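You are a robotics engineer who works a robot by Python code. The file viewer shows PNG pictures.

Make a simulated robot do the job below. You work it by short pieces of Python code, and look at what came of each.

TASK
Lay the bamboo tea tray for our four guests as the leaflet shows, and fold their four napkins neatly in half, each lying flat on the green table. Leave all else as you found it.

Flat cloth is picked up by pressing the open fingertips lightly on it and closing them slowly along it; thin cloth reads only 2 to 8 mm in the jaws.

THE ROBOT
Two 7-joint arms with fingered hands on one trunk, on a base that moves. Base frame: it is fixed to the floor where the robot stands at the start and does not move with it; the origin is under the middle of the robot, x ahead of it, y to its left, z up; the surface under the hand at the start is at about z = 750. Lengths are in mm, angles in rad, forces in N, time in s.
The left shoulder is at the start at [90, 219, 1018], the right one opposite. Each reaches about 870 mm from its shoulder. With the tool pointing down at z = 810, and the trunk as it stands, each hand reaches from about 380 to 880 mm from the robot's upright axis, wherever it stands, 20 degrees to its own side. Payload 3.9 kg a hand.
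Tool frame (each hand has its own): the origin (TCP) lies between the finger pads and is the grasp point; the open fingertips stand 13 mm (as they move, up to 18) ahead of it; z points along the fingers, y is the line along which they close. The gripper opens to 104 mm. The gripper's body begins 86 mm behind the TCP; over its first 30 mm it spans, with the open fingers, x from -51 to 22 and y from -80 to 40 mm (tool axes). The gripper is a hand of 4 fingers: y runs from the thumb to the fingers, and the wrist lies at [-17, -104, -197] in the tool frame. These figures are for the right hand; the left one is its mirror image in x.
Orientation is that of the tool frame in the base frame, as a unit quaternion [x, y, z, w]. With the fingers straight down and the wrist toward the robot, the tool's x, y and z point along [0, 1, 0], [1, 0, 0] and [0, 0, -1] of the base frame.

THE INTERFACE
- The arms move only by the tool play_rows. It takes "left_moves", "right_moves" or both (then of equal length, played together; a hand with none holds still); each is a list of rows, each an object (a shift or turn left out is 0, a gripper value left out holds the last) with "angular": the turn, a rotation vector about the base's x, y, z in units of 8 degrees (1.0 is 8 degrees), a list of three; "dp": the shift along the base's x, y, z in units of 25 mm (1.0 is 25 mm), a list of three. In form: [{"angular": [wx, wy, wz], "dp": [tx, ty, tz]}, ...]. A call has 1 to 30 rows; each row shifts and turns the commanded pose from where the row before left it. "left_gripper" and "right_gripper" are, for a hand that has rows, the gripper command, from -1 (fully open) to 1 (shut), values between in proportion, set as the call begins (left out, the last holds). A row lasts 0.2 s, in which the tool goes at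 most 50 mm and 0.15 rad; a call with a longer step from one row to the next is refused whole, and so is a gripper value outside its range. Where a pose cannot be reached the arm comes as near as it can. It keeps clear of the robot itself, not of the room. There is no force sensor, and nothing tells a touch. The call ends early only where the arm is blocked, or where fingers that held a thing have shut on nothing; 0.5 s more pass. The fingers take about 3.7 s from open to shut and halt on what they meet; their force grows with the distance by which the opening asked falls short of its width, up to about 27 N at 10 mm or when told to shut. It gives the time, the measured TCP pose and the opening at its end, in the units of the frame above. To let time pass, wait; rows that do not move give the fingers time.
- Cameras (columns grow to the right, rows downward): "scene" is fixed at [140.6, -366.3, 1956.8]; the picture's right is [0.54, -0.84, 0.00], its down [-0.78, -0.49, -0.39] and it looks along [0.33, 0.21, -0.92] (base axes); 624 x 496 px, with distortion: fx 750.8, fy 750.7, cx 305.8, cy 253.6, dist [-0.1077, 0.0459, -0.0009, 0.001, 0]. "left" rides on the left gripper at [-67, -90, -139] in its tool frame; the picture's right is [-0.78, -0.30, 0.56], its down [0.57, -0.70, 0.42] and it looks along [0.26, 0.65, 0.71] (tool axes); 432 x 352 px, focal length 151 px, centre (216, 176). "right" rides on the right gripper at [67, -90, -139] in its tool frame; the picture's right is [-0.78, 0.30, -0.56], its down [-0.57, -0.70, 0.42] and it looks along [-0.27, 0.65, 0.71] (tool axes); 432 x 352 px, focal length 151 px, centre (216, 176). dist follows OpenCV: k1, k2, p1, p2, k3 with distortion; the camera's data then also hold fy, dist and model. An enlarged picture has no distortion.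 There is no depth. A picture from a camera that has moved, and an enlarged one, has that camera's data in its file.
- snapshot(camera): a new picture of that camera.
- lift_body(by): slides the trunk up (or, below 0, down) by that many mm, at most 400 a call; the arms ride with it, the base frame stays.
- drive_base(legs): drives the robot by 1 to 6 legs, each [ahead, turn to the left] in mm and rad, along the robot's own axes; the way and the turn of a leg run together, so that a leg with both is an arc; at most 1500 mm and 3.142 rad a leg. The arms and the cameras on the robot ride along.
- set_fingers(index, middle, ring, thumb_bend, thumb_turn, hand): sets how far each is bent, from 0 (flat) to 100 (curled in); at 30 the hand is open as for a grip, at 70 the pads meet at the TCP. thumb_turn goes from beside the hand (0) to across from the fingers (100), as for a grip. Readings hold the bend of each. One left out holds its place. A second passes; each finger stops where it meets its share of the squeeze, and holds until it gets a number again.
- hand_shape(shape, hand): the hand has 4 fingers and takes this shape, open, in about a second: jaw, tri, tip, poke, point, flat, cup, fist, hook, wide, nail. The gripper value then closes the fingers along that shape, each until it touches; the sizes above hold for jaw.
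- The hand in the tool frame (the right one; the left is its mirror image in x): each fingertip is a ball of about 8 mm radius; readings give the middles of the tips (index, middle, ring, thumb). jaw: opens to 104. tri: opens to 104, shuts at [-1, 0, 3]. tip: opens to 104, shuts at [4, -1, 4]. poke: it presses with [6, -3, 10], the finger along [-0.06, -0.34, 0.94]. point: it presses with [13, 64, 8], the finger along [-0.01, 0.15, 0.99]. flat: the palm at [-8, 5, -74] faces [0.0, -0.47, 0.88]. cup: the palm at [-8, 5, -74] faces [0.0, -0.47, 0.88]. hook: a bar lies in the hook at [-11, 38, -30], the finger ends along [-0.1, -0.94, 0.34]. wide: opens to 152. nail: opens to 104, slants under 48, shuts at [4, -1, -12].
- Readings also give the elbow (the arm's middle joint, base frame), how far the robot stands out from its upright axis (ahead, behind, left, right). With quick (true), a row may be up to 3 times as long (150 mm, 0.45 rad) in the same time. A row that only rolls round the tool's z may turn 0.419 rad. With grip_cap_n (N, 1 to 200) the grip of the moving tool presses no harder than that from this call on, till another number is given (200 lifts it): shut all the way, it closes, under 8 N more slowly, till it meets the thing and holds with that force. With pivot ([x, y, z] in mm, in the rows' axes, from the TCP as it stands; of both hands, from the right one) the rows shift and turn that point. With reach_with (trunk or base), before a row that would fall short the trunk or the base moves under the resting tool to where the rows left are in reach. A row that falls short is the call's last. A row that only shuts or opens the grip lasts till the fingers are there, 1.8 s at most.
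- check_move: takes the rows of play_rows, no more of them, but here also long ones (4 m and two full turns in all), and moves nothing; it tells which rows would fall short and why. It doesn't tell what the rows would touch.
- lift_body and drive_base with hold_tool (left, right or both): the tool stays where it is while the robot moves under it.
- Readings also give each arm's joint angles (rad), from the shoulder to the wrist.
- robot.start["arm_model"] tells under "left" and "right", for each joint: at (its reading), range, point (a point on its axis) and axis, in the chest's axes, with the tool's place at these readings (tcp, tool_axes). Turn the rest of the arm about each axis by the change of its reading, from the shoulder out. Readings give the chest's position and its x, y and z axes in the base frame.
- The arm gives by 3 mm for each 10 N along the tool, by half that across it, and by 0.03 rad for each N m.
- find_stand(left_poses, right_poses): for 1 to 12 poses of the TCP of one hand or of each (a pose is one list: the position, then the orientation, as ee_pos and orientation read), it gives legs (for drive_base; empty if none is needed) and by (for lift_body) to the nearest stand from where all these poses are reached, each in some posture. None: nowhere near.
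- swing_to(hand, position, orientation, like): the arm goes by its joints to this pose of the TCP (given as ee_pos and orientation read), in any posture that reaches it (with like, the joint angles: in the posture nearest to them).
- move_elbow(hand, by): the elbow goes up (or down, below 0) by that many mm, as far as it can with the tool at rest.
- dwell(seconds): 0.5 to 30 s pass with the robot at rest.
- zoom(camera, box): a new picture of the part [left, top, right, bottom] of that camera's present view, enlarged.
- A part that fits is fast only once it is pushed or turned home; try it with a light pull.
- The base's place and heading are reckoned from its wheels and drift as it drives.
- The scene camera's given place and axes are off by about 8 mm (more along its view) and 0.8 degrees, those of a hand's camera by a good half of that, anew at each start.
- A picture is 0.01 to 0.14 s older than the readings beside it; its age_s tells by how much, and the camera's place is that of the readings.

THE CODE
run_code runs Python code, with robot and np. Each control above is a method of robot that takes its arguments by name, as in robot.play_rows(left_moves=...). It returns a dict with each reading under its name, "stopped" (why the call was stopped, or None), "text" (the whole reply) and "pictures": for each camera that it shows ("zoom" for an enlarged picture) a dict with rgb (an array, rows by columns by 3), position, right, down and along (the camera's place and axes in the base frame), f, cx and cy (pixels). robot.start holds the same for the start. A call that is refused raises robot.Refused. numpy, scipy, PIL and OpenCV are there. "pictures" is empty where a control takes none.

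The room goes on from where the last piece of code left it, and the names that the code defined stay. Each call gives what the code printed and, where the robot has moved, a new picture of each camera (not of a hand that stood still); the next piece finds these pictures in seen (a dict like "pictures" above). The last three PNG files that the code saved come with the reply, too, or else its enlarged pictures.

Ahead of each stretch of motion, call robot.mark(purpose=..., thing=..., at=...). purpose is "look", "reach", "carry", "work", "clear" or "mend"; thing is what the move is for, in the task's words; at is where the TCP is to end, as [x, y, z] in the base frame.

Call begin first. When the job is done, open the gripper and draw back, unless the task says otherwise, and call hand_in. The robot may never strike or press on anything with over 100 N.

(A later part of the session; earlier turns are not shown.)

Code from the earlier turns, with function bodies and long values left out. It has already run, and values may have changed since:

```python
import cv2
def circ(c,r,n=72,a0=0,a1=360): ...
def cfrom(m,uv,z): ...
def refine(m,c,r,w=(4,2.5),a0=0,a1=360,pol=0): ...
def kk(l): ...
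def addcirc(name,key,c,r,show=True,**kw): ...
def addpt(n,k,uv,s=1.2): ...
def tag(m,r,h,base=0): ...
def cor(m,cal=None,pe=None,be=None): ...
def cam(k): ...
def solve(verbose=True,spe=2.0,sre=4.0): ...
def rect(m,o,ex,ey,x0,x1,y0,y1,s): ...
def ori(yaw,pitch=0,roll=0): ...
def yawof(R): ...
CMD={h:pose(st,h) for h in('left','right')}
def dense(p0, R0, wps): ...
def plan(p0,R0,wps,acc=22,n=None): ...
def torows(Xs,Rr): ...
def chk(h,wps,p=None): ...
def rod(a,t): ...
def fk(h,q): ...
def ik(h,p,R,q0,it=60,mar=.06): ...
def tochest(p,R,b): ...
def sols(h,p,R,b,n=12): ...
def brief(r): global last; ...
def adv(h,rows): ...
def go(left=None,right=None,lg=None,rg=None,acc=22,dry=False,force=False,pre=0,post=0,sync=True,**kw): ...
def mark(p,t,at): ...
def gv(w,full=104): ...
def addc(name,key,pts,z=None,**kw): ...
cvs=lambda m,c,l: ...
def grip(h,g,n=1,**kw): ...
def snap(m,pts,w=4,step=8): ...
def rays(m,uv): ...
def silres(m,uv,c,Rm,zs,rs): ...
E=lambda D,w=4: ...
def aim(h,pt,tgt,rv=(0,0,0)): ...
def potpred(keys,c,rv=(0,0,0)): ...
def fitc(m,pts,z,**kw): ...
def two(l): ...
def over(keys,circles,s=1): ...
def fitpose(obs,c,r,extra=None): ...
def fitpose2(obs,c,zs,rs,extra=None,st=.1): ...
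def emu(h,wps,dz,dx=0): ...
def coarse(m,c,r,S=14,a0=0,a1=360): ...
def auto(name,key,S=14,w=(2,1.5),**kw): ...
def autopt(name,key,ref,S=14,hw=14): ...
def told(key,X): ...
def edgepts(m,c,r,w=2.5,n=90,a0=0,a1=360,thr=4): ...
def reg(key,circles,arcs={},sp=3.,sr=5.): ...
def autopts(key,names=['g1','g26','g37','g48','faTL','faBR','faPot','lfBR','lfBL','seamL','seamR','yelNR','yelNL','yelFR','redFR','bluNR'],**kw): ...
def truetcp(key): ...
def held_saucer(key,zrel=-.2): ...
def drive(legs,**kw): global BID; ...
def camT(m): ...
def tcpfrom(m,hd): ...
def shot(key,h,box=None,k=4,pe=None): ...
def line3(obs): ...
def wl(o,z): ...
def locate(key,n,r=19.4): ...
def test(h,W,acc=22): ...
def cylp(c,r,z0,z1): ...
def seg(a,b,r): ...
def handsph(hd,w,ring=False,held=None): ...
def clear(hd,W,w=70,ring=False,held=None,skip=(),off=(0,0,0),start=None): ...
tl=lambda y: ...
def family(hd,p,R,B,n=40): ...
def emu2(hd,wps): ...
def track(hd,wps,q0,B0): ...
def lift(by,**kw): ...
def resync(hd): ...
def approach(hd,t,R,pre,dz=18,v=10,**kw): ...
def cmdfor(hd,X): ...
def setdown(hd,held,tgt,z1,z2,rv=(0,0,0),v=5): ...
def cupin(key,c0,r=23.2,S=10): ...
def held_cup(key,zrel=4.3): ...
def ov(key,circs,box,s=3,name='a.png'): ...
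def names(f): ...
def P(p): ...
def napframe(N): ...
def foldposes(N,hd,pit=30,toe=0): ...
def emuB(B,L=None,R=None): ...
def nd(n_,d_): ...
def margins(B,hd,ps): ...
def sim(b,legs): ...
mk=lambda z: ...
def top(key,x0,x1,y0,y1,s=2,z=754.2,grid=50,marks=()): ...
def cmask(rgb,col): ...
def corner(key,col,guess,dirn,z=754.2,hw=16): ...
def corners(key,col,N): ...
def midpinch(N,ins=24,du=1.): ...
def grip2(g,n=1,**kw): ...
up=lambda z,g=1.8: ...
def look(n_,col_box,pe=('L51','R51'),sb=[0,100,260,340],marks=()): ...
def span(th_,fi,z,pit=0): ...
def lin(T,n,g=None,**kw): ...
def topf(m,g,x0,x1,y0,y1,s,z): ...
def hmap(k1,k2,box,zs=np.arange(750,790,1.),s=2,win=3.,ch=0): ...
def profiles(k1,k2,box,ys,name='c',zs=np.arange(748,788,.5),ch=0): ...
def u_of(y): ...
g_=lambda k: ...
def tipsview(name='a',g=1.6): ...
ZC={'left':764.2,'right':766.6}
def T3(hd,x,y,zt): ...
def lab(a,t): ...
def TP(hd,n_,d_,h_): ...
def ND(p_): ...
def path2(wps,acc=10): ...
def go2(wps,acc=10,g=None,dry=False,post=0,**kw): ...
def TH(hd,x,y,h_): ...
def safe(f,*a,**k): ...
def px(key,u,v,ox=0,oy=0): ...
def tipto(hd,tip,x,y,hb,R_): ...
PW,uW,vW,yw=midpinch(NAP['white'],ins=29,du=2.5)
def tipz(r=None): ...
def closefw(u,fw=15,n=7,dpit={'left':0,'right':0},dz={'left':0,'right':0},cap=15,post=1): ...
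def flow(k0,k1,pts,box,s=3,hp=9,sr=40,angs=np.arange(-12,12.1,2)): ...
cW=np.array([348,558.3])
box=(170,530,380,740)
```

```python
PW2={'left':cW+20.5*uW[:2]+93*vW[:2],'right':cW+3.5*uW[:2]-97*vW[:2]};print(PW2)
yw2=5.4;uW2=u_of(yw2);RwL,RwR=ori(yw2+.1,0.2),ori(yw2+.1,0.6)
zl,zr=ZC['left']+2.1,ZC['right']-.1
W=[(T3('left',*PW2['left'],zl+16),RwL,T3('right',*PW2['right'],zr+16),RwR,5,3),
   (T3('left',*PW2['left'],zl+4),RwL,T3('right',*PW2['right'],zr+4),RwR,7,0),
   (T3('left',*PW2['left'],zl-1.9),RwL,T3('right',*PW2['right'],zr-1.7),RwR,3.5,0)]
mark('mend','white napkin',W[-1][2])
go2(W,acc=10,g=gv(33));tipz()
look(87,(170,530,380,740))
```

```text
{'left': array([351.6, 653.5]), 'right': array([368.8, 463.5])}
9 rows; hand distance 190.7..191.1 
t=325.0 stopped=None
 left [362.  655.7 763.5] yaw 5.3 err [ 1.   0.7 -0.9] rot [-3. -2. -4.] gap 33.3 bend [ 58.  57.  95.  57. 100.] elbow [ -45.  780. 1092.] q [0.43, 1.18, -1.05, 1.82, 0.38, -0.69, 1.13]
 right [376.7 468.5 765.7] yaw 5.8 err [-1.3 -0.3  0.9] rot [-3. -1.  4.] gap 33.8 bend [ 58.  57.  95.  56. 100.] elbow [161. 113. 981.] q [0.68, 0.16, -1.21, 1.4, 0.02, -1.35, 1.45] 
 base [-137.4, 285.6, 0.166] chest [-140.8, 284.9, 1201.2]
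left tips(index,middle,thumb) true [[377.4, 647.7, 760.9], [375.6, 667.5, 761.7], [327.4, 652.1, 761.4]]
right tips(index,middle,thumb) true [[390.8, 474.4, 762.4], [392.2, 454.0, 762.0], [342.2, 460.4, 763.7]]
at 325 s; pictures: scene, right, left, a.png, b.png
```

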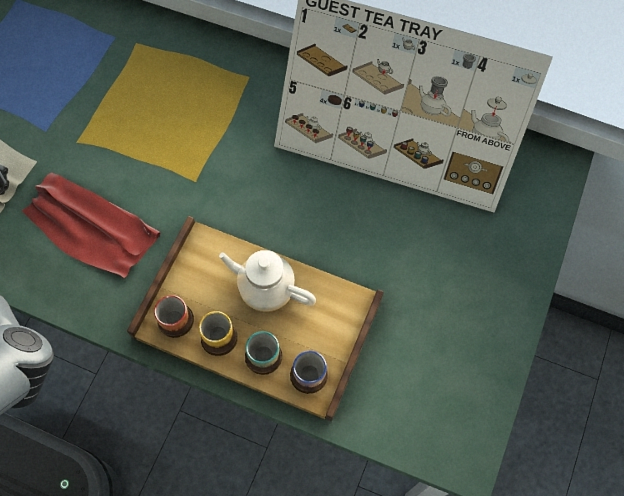

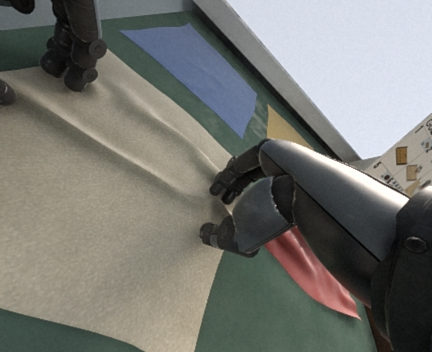

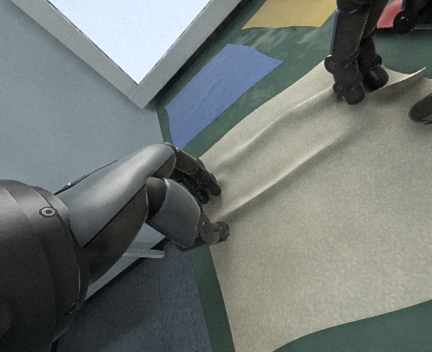

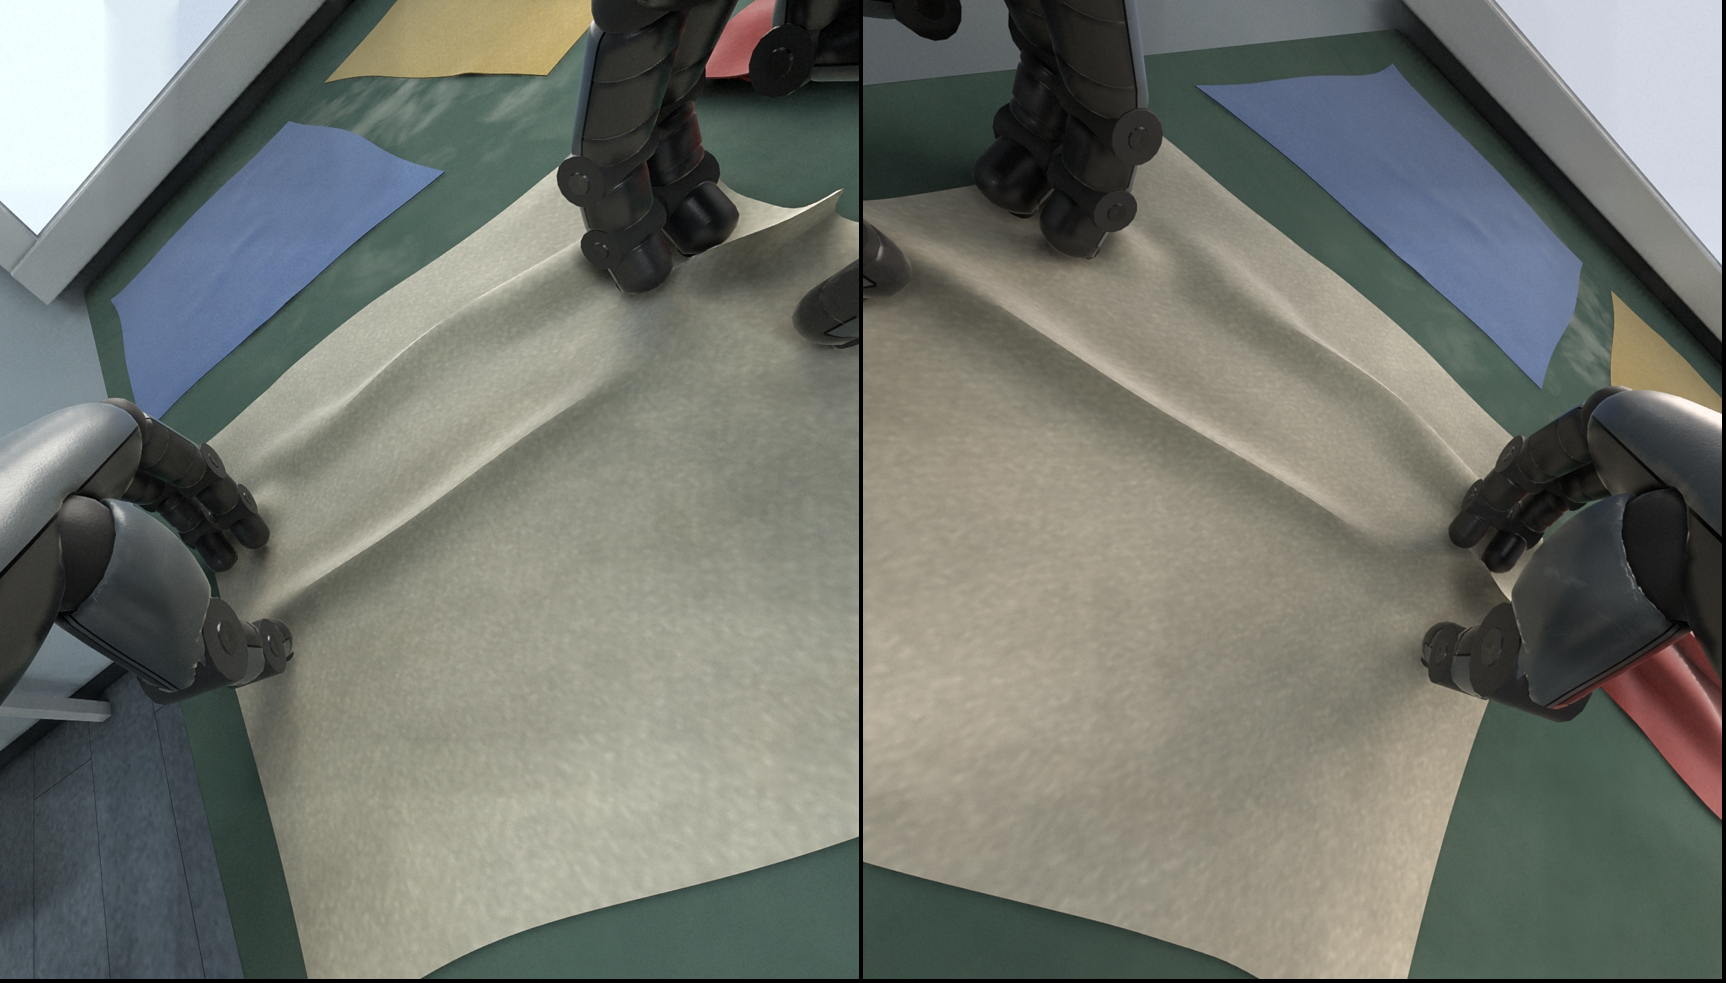

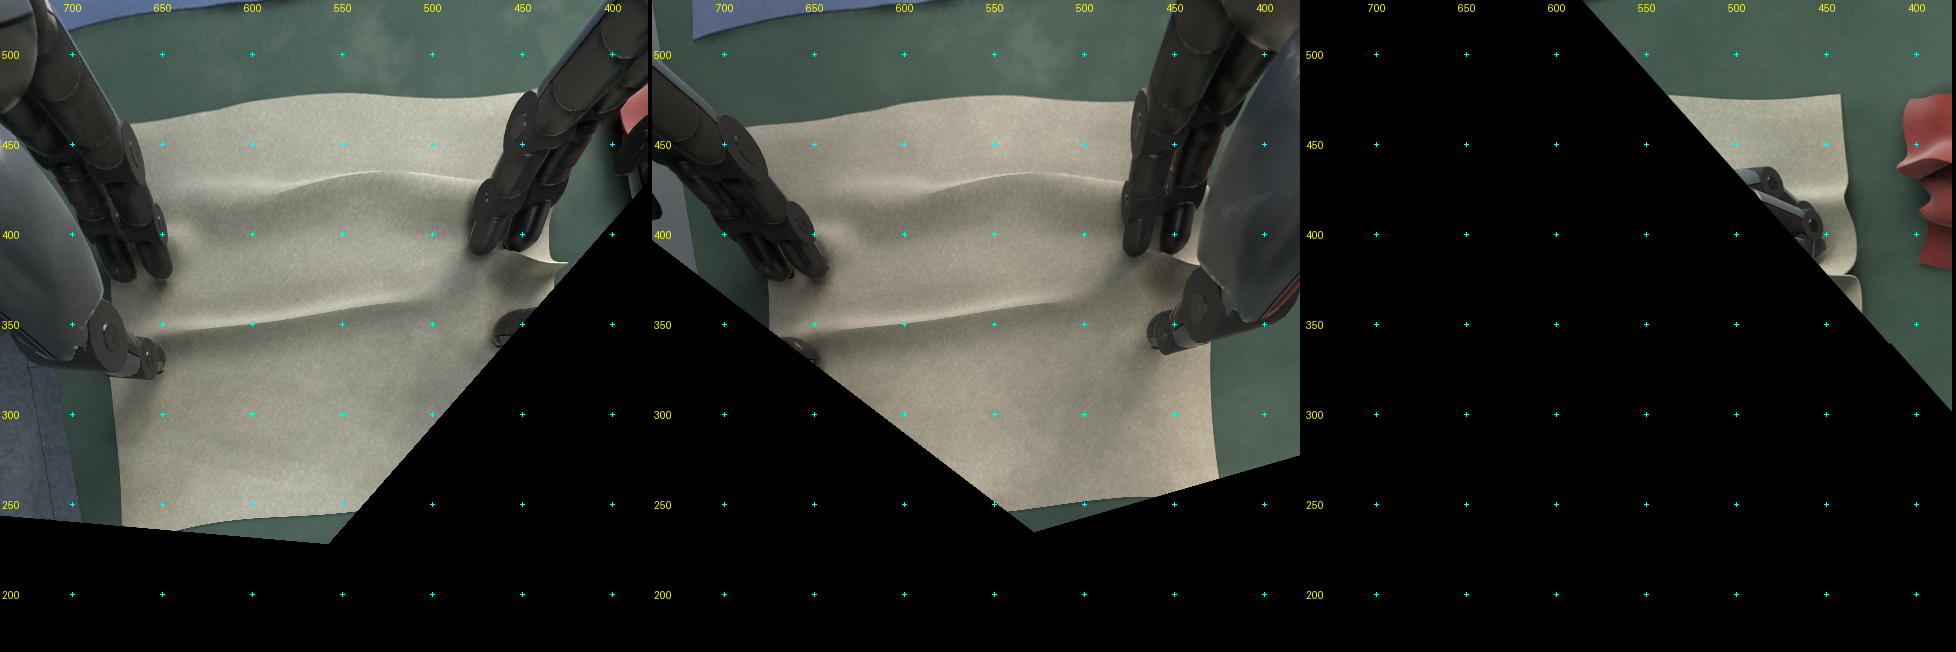

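```python
mark('mend','white napkin',CMD['right'][0]+17*uW2)
closefw(uW2,17,6,dpit={'left':.15,'right':.4},dz={'left':0,'right':-.2})
look(88,(170,530,380,740))
tipsview('c',1.2)
```

```text
t=326.8 stopped=None
 left [378.5 656.7 764.5] yaw 5.3 err [0.6 0.1 0.1] rot [-0.  3. -4.] gap 0.0 bend [ 70.  71.  95.  70. 100.] elbow [ -33.  776. 1089.] q [0.47, 1.15, -1.06, 1.77, 0.42, -0.69, 1.09]
 right [393.1 471.3 765.8] yaw 5.4 err [-1.8  0.9  1.2] rot [ 2. -2. -1.] gap 1.8 bend [ 71.  72.  96.  63. 100.] elbow [164. 120. 985.] q [0.7, 0.14, -1.2, 1.34, 0.04, -1.32, 1.44] 
 base [-137.4, 285.6, 0.166] chest [-141.4, 284.6, 1201.1]
left tips(index,middle,thumb) true [[372.7, 648.2, 763.1], [371.1, 665.9, 761.3], [358.3, 654.9, 761.9]]
right tips(index,middle,thumb) true [[383.5, 473.0, 763.2], [384.1, 455.1, 763.3], [368.5, 464.9, 764.3]]
at 328 s; pictures: scene, right, left, a.png, b.png, c.png
```

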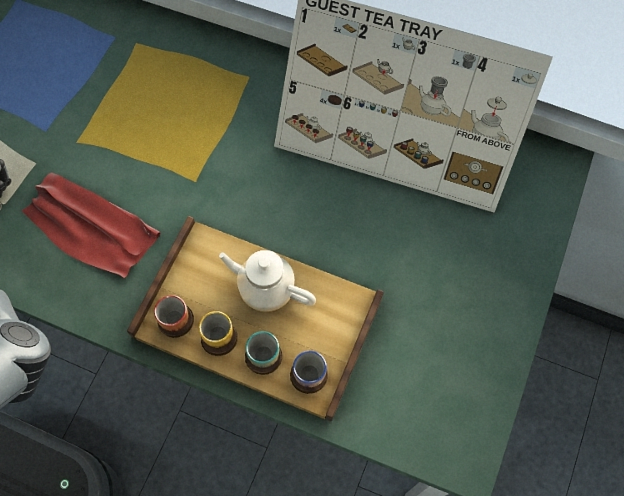

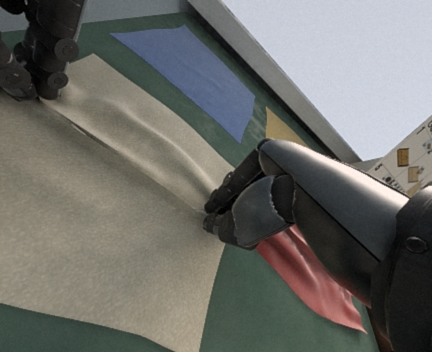

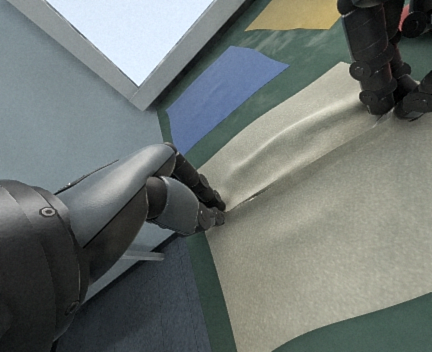

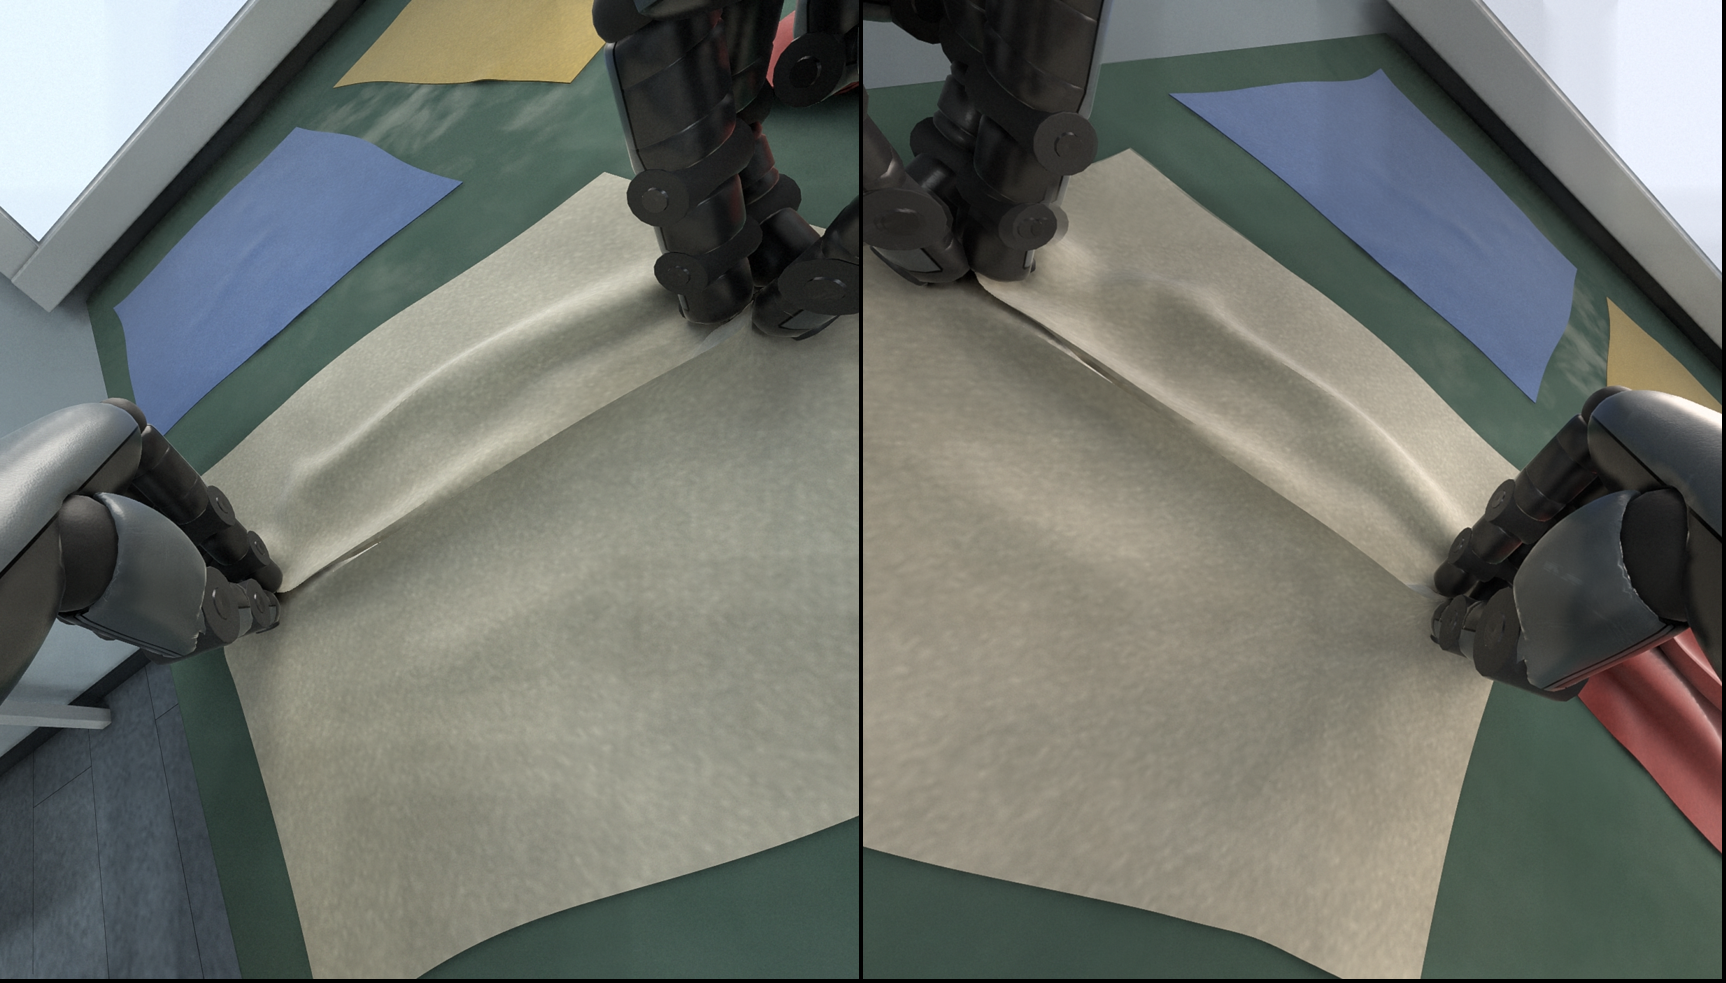

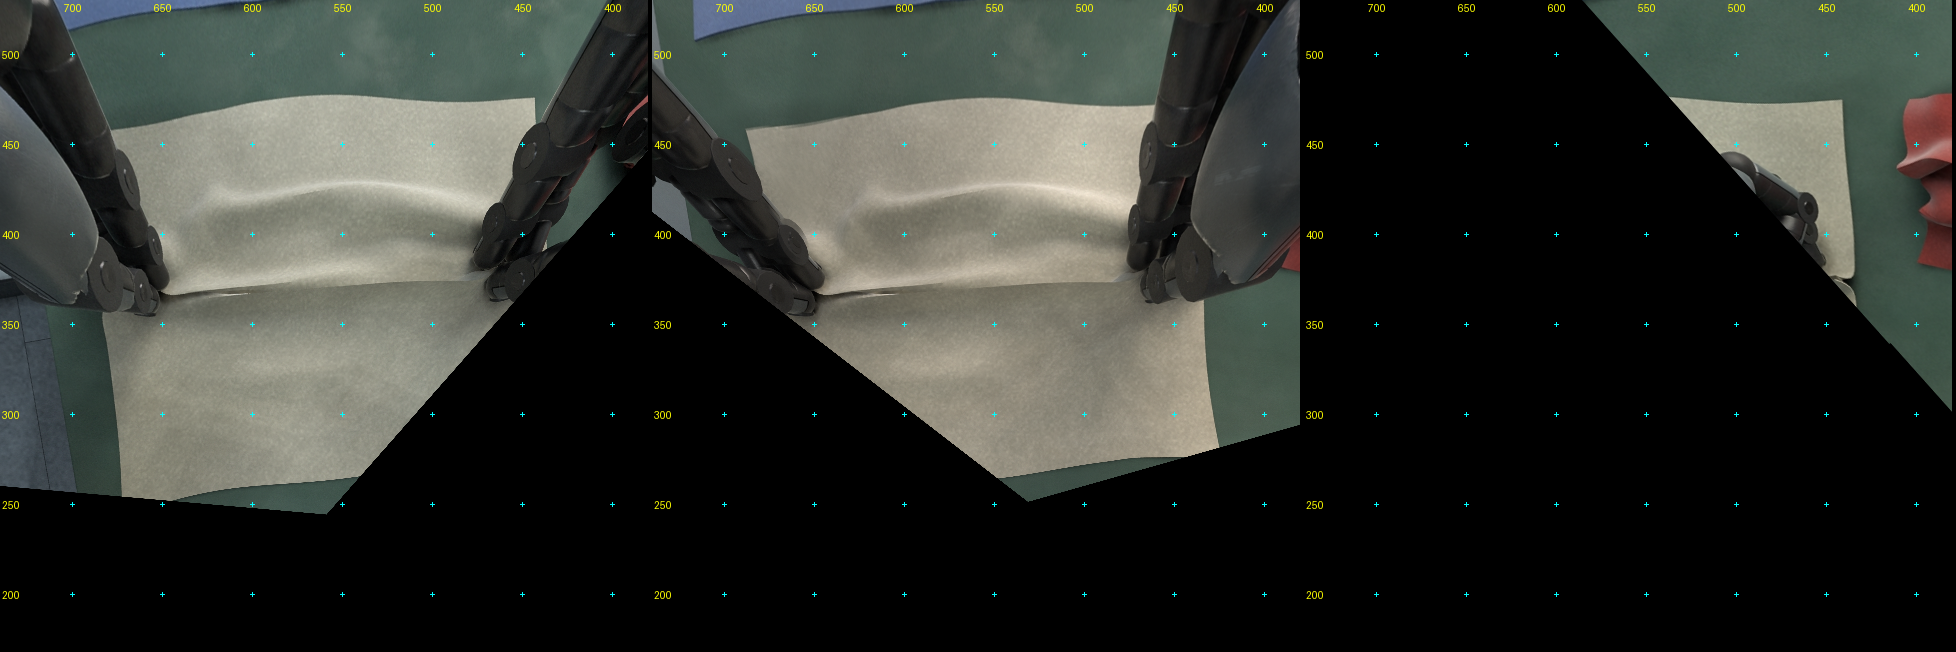

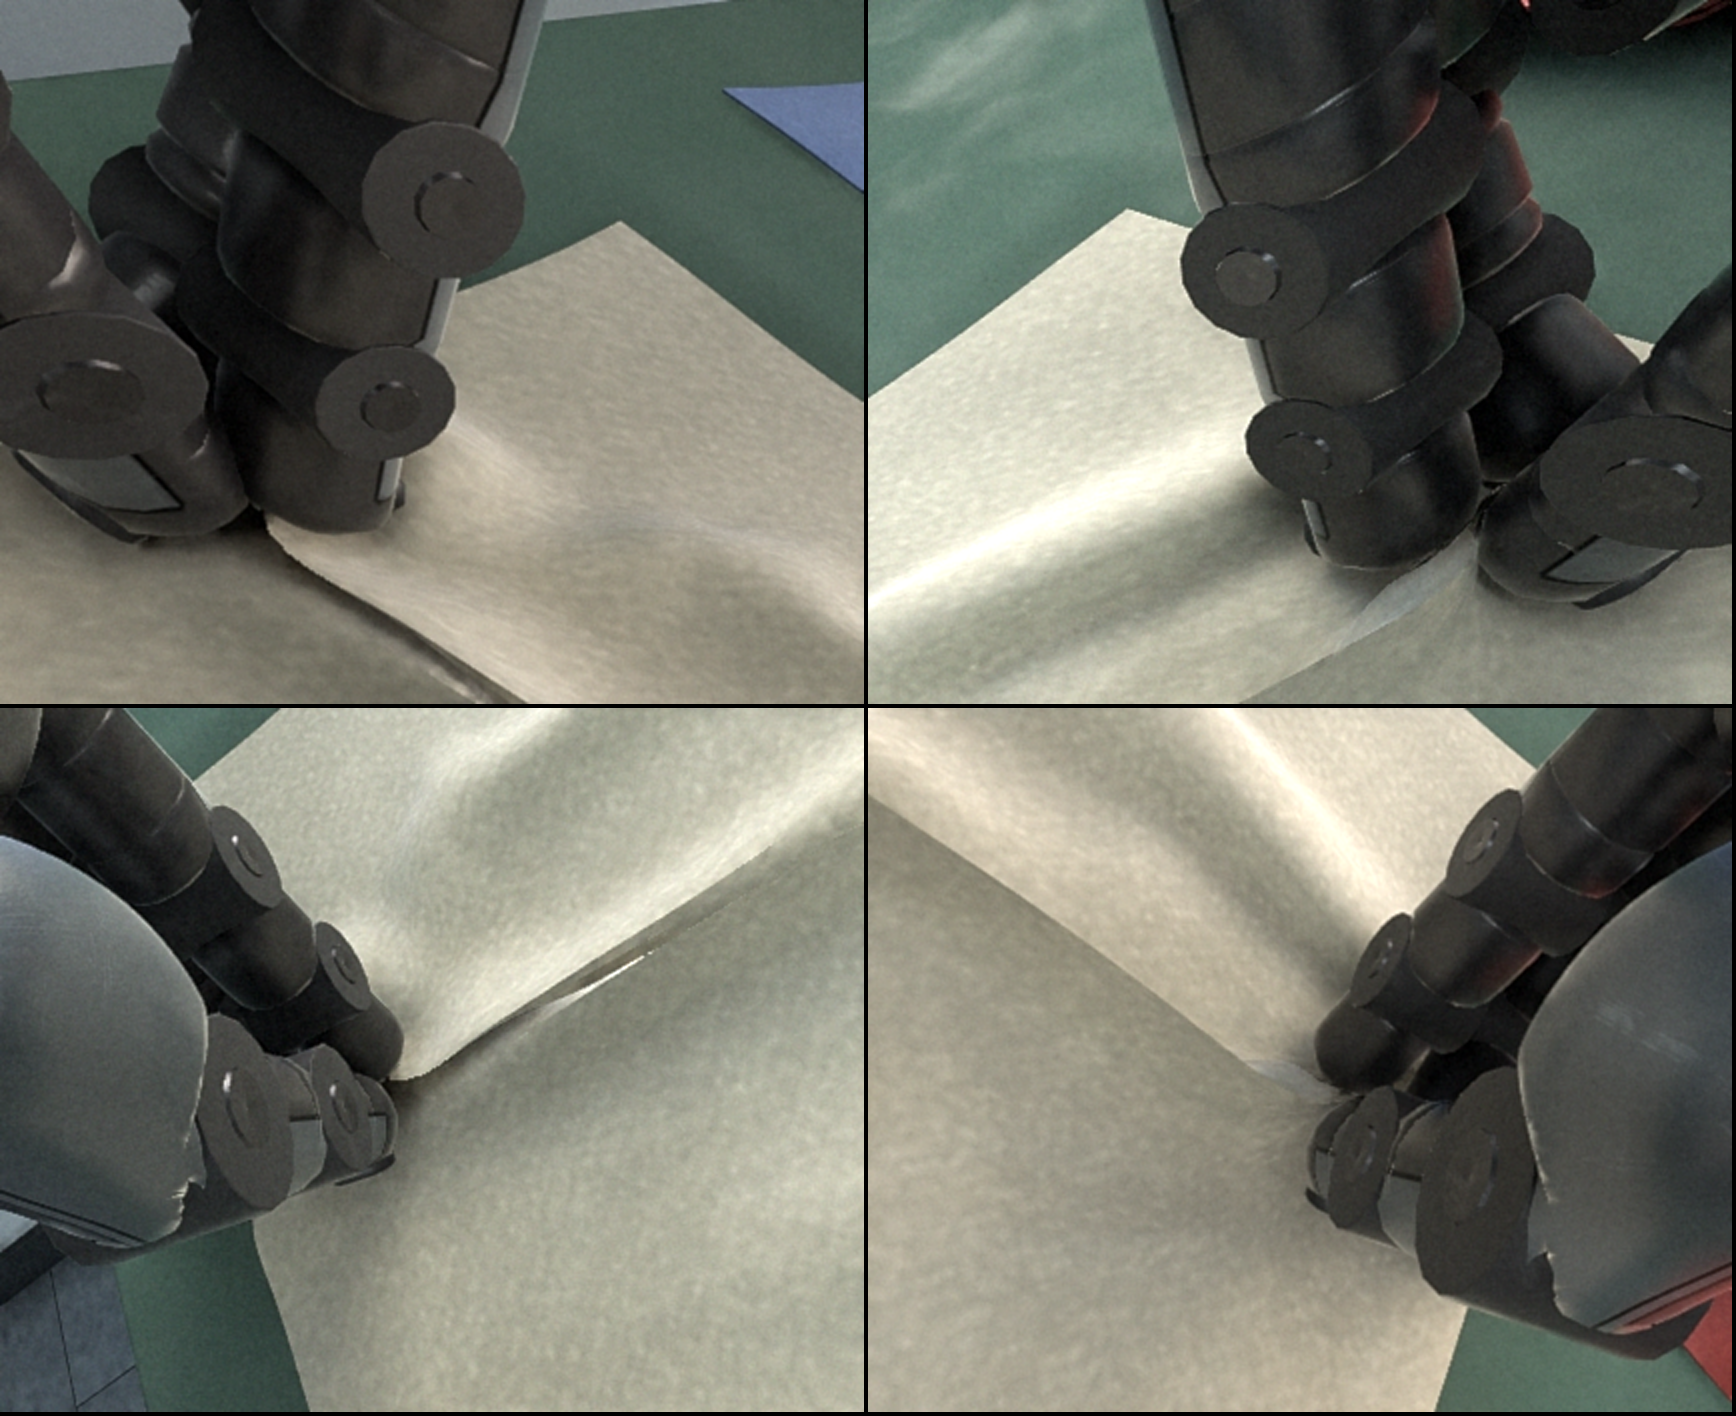

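```python
mark('mend','white napkin',CMD['right'][0]+[0,0,22])
safe(lin,{hd:(CMD[hd][0]+[0,0,22],None) for hd in('left','right')},4)
look(89,(170,530,380,740))
tipsview('c',1.2)
```

```text
t=328.8 stopped=None
 left [379.1 657.1 784.2] yaw 5.4 err [ 1.2  0.5 -2.2] rot [-2.  2. -1.] gap 0.0 bend [ 71.  72. 100.  70. 100.] elbow [ -35.  781. 1100.] q [0.48, 1.19, -1.04, 1.83, 0.46, -0.72, 1.08]
 right [393.9 471.1 786.9] yaw 5.3 err [-1.   0.7  0.3] rot [ 2. -2. -4.] gap 0.0 bend [ 71.  72. 100.  64. 100.] elbow [168. 117. 988.] q [0.71, 0.15, -1.17, 1.4, 0.04, -1.37, 1.41] 
 base [-137.4, 285.6, 0.166] chest [-140.4, 285.0, 1201.2]
left [[-7.2, 0.0, 2.7], [10.8, -0.2, 4.4], [30.3, -5.3, -63.5], [0.8, -9.0, 2.8]]
right [[7.7, 0.2, 3.4], [-10.8, 0.5, 3.7], [-30.1, -4.7, -64.1], [0.1, -15.8, 2.6]]
at 337 s; pictures: scene, right, left, a.png, b.png, c.png
```

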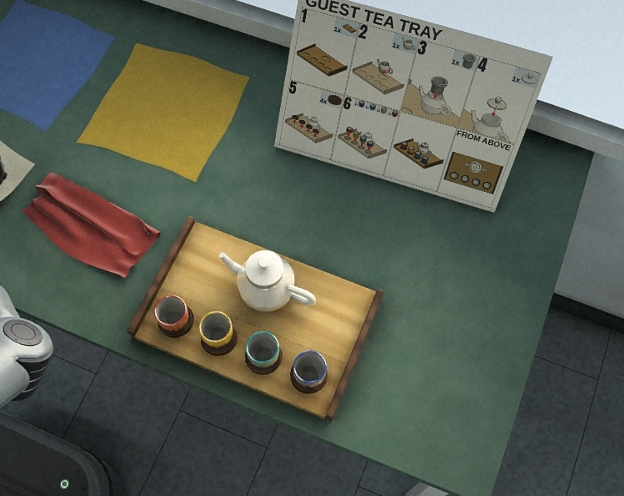

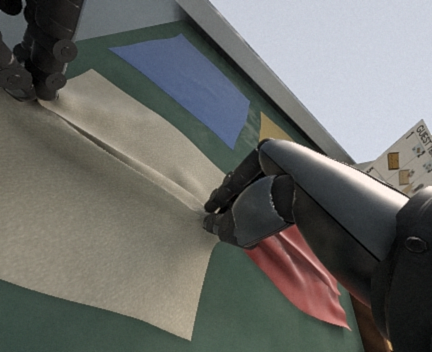

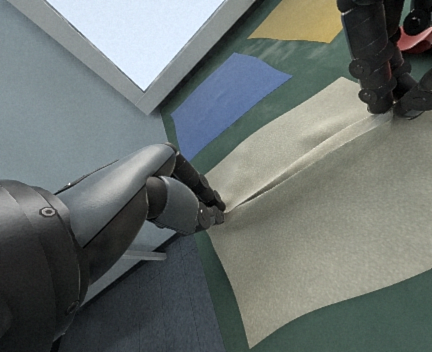

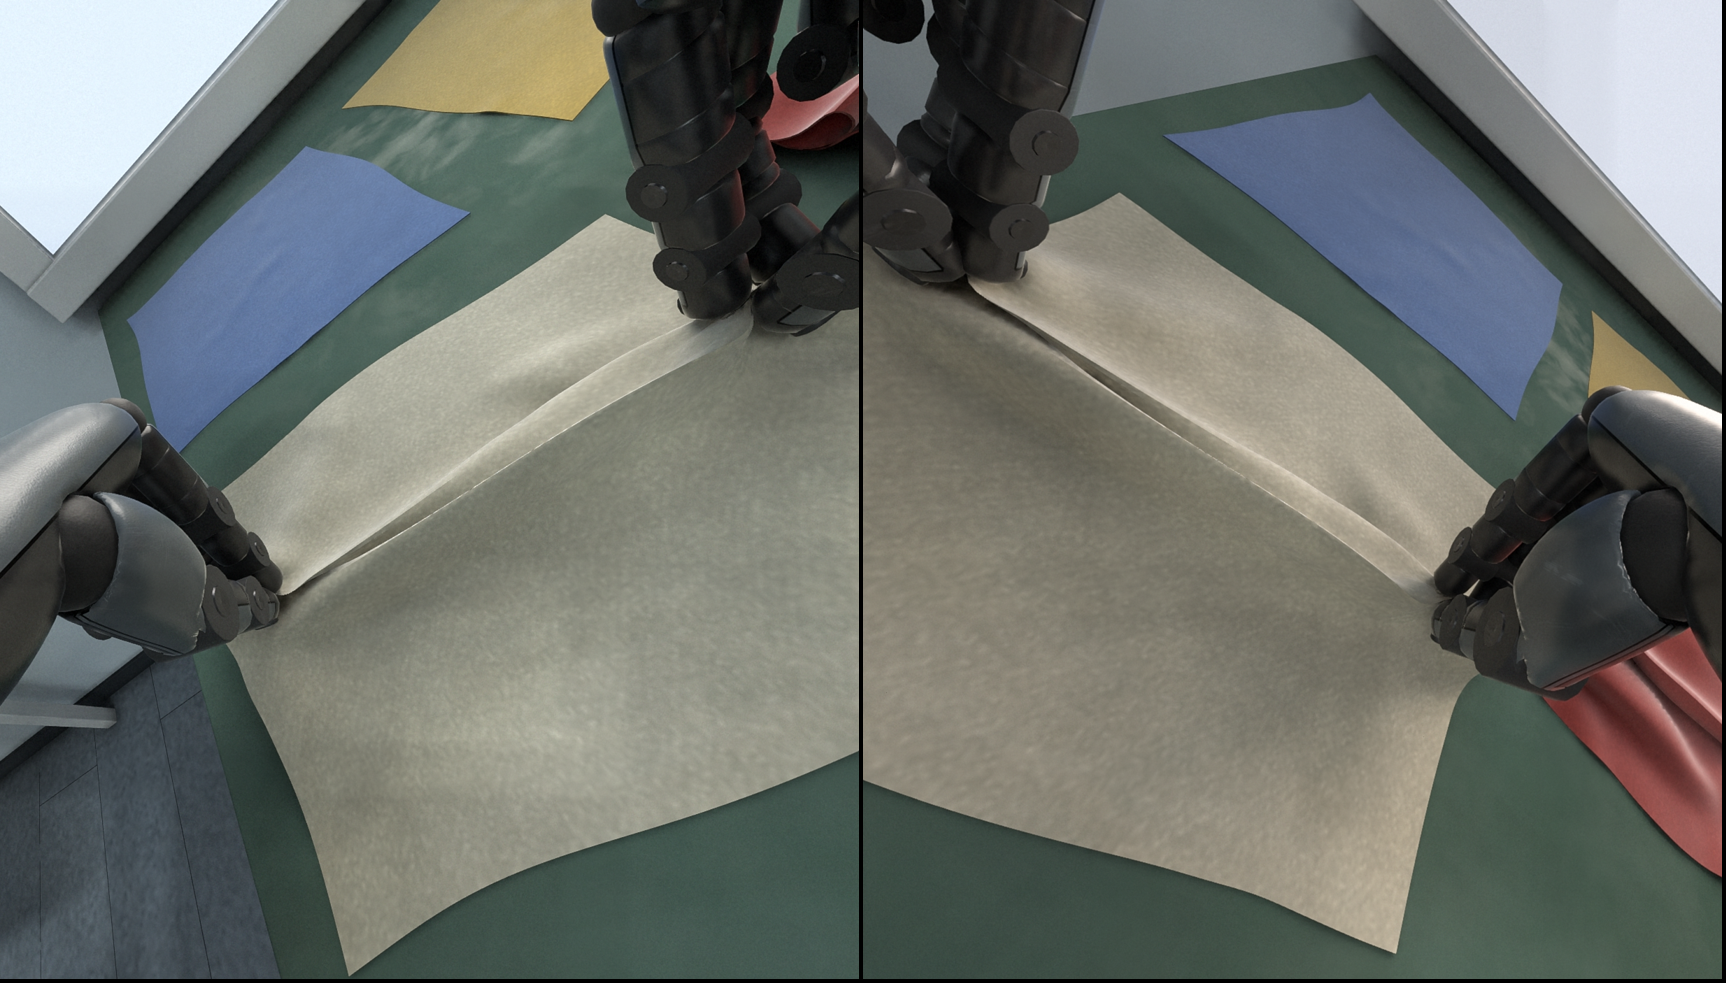

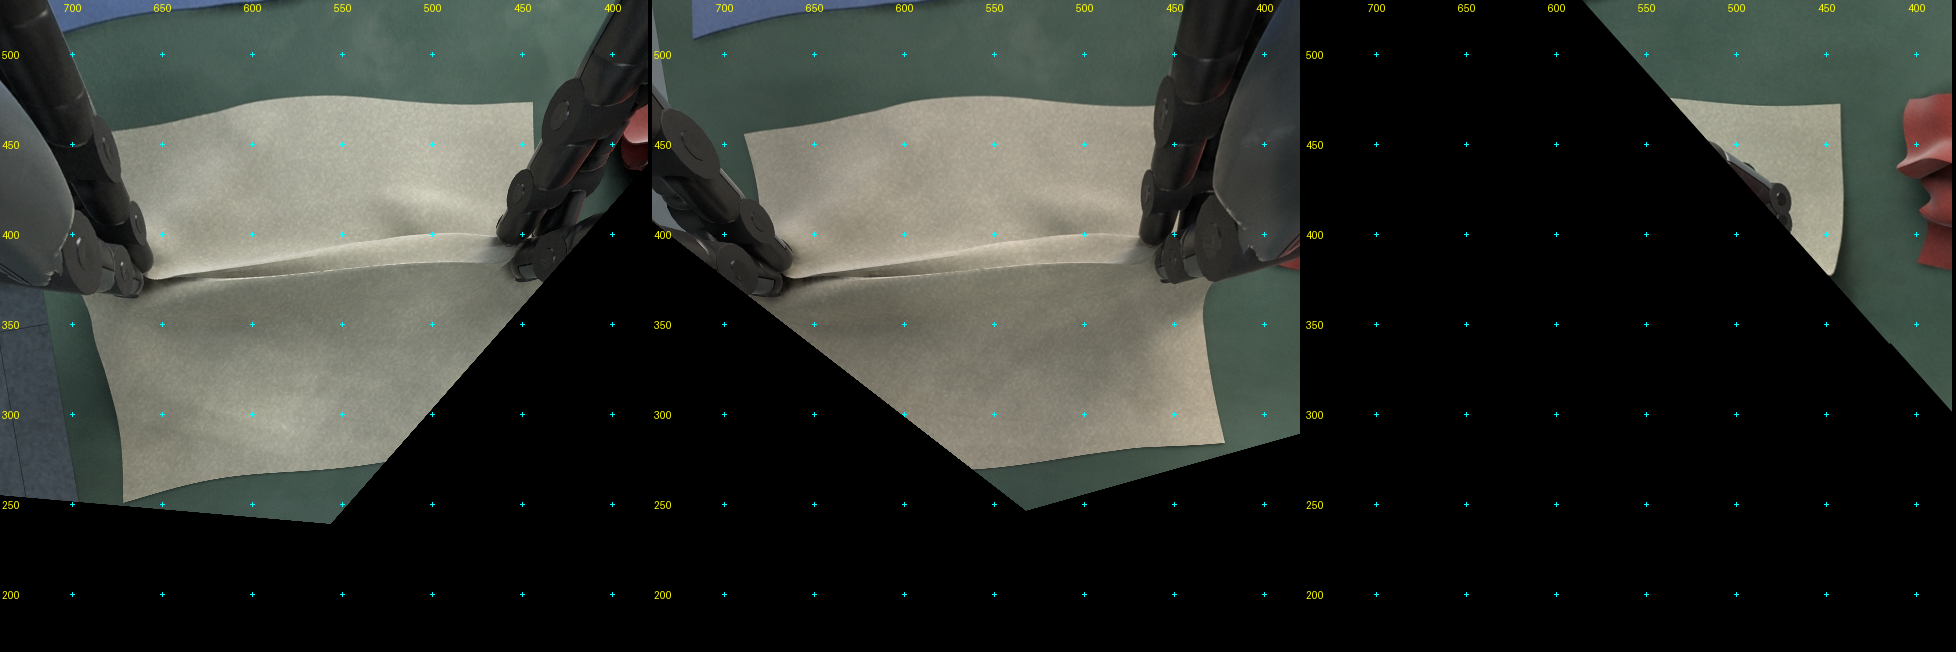

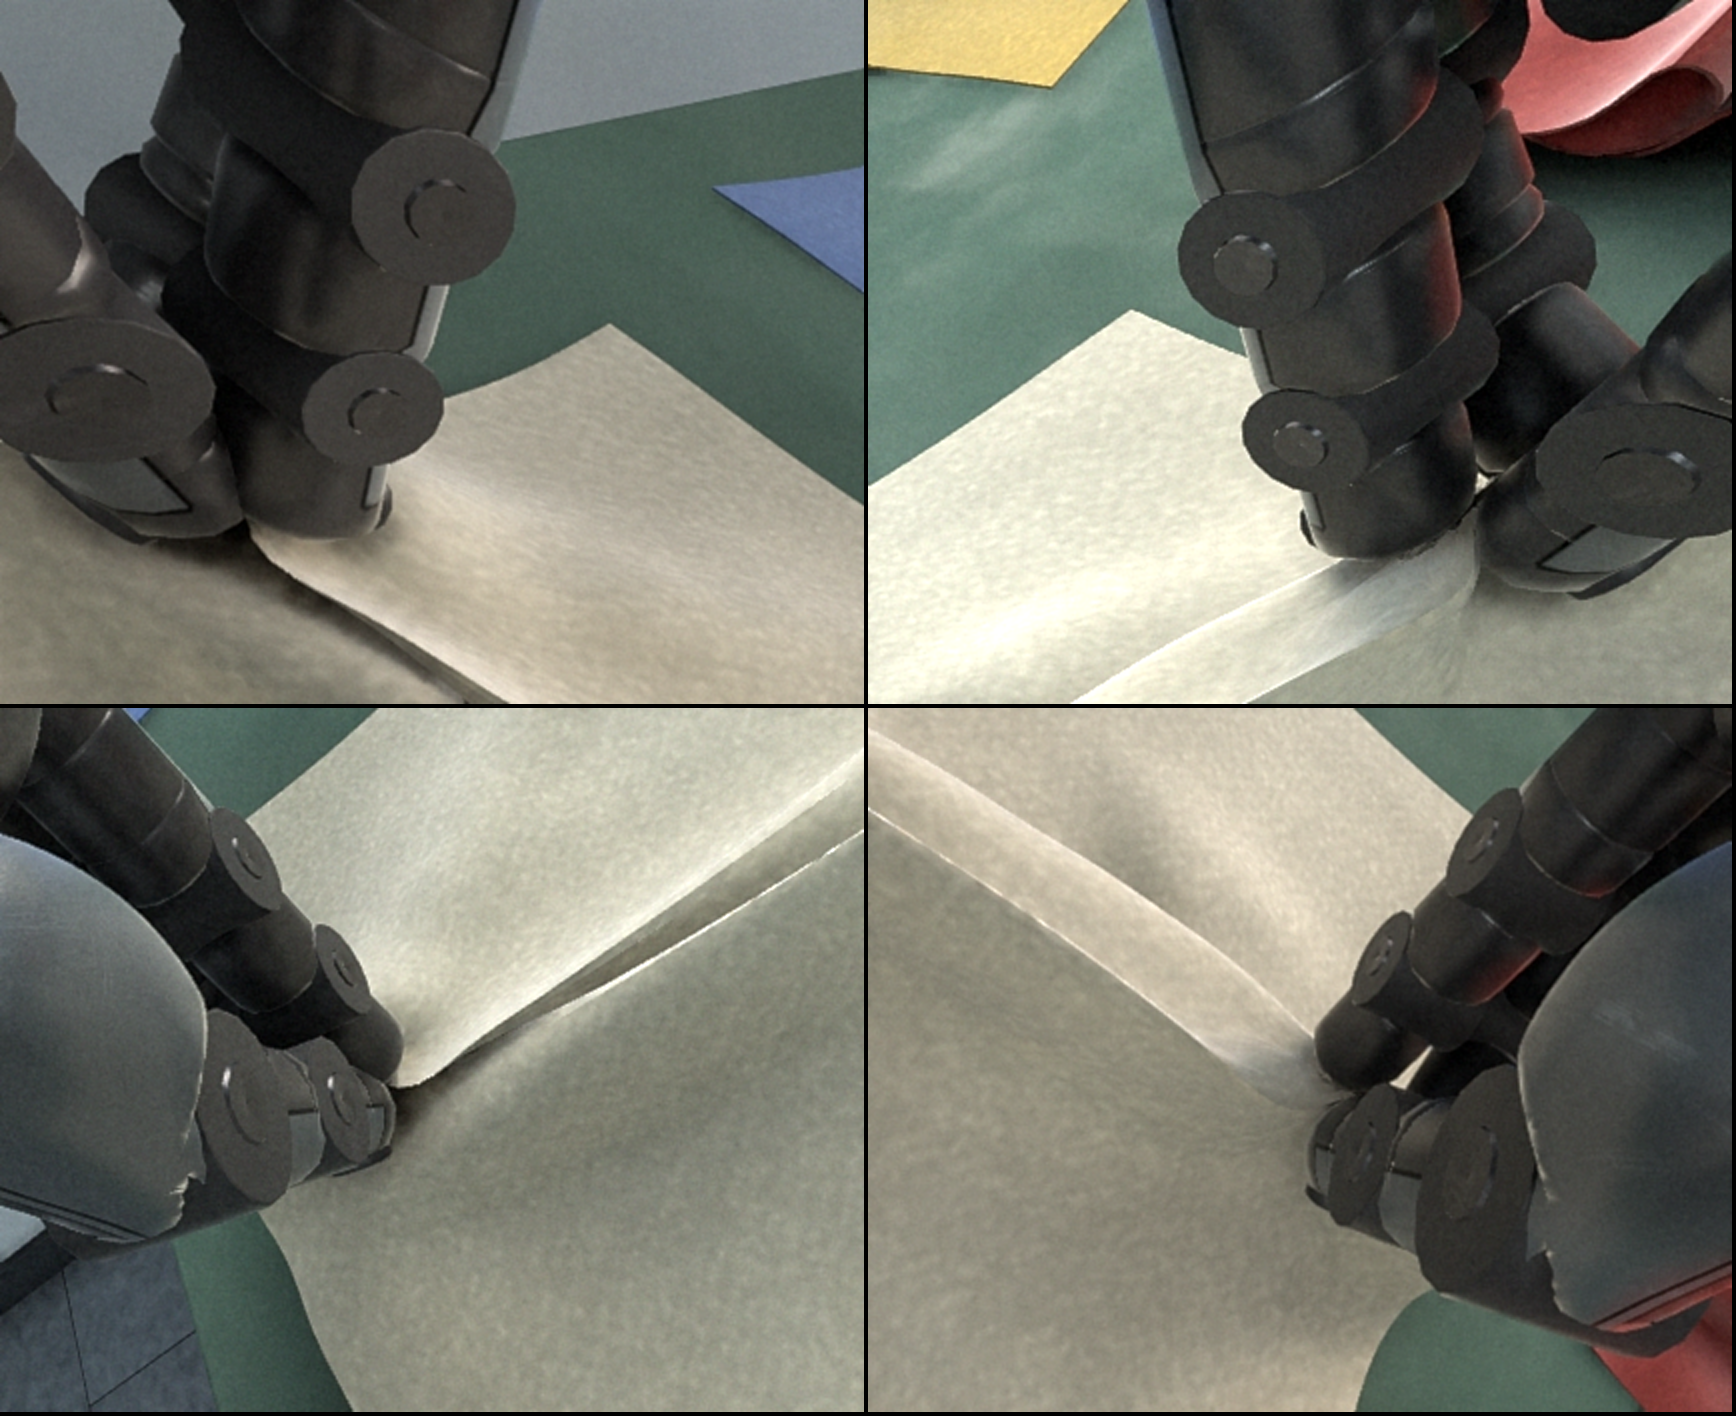

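```python
pL=CMD['left'][0];pR=CMD['right'][0];u3=np.r_[uW2[:2],0]
W=[(pL+[0,0,60]+6*u3,CMD['left'][1],pR+[0,0,60]+6*u3,CMD['right'][1],14,15),
   (pL+[0,0,122]+48*u3,CMD['left'][1],pR+[0,0,122]+48*u3,CMD['right'][1],16,0)]
mark('work','fold the white napkin in half',W[-1][2])
safe(go2,W,acc=8)
look(90,(250,560,380,740))
tipsview('c',1.2)
```

```text
11 rows; hand distance 190.8..190.8 
t=339.5 stopped=None
 left [426.5 661.6 906.5] yaw 5.3 err [ 0.8  0.5 -1.9] rot [-3.  0. -4.] gap 0.0 bend [ 71.  72. 100.  70. 100.] elbow [  -6.  789. 1154.] q [0.73, 1.28, -0.99, 1.9, 0.81, -0.89, 0.92]
 right [441.8 475.4 908.9] yaw 5.3 err [-0.9  0.5  0.3] rot [ 2. -2. -4.] gap 0.0 bend [ 71.  72. 100.  64. 100.] elbow [ 208.  132. 1032.] q [0.9, 0.17, -1.0, 1.47, 0.21, -1.54, 1.26] 
 base [-137.4, 285.6, 0.166] chest [-139.9, 285.2, 1199.9]
at 348 s; pictures: scene, right, left, a.png, b.png, c.png
```

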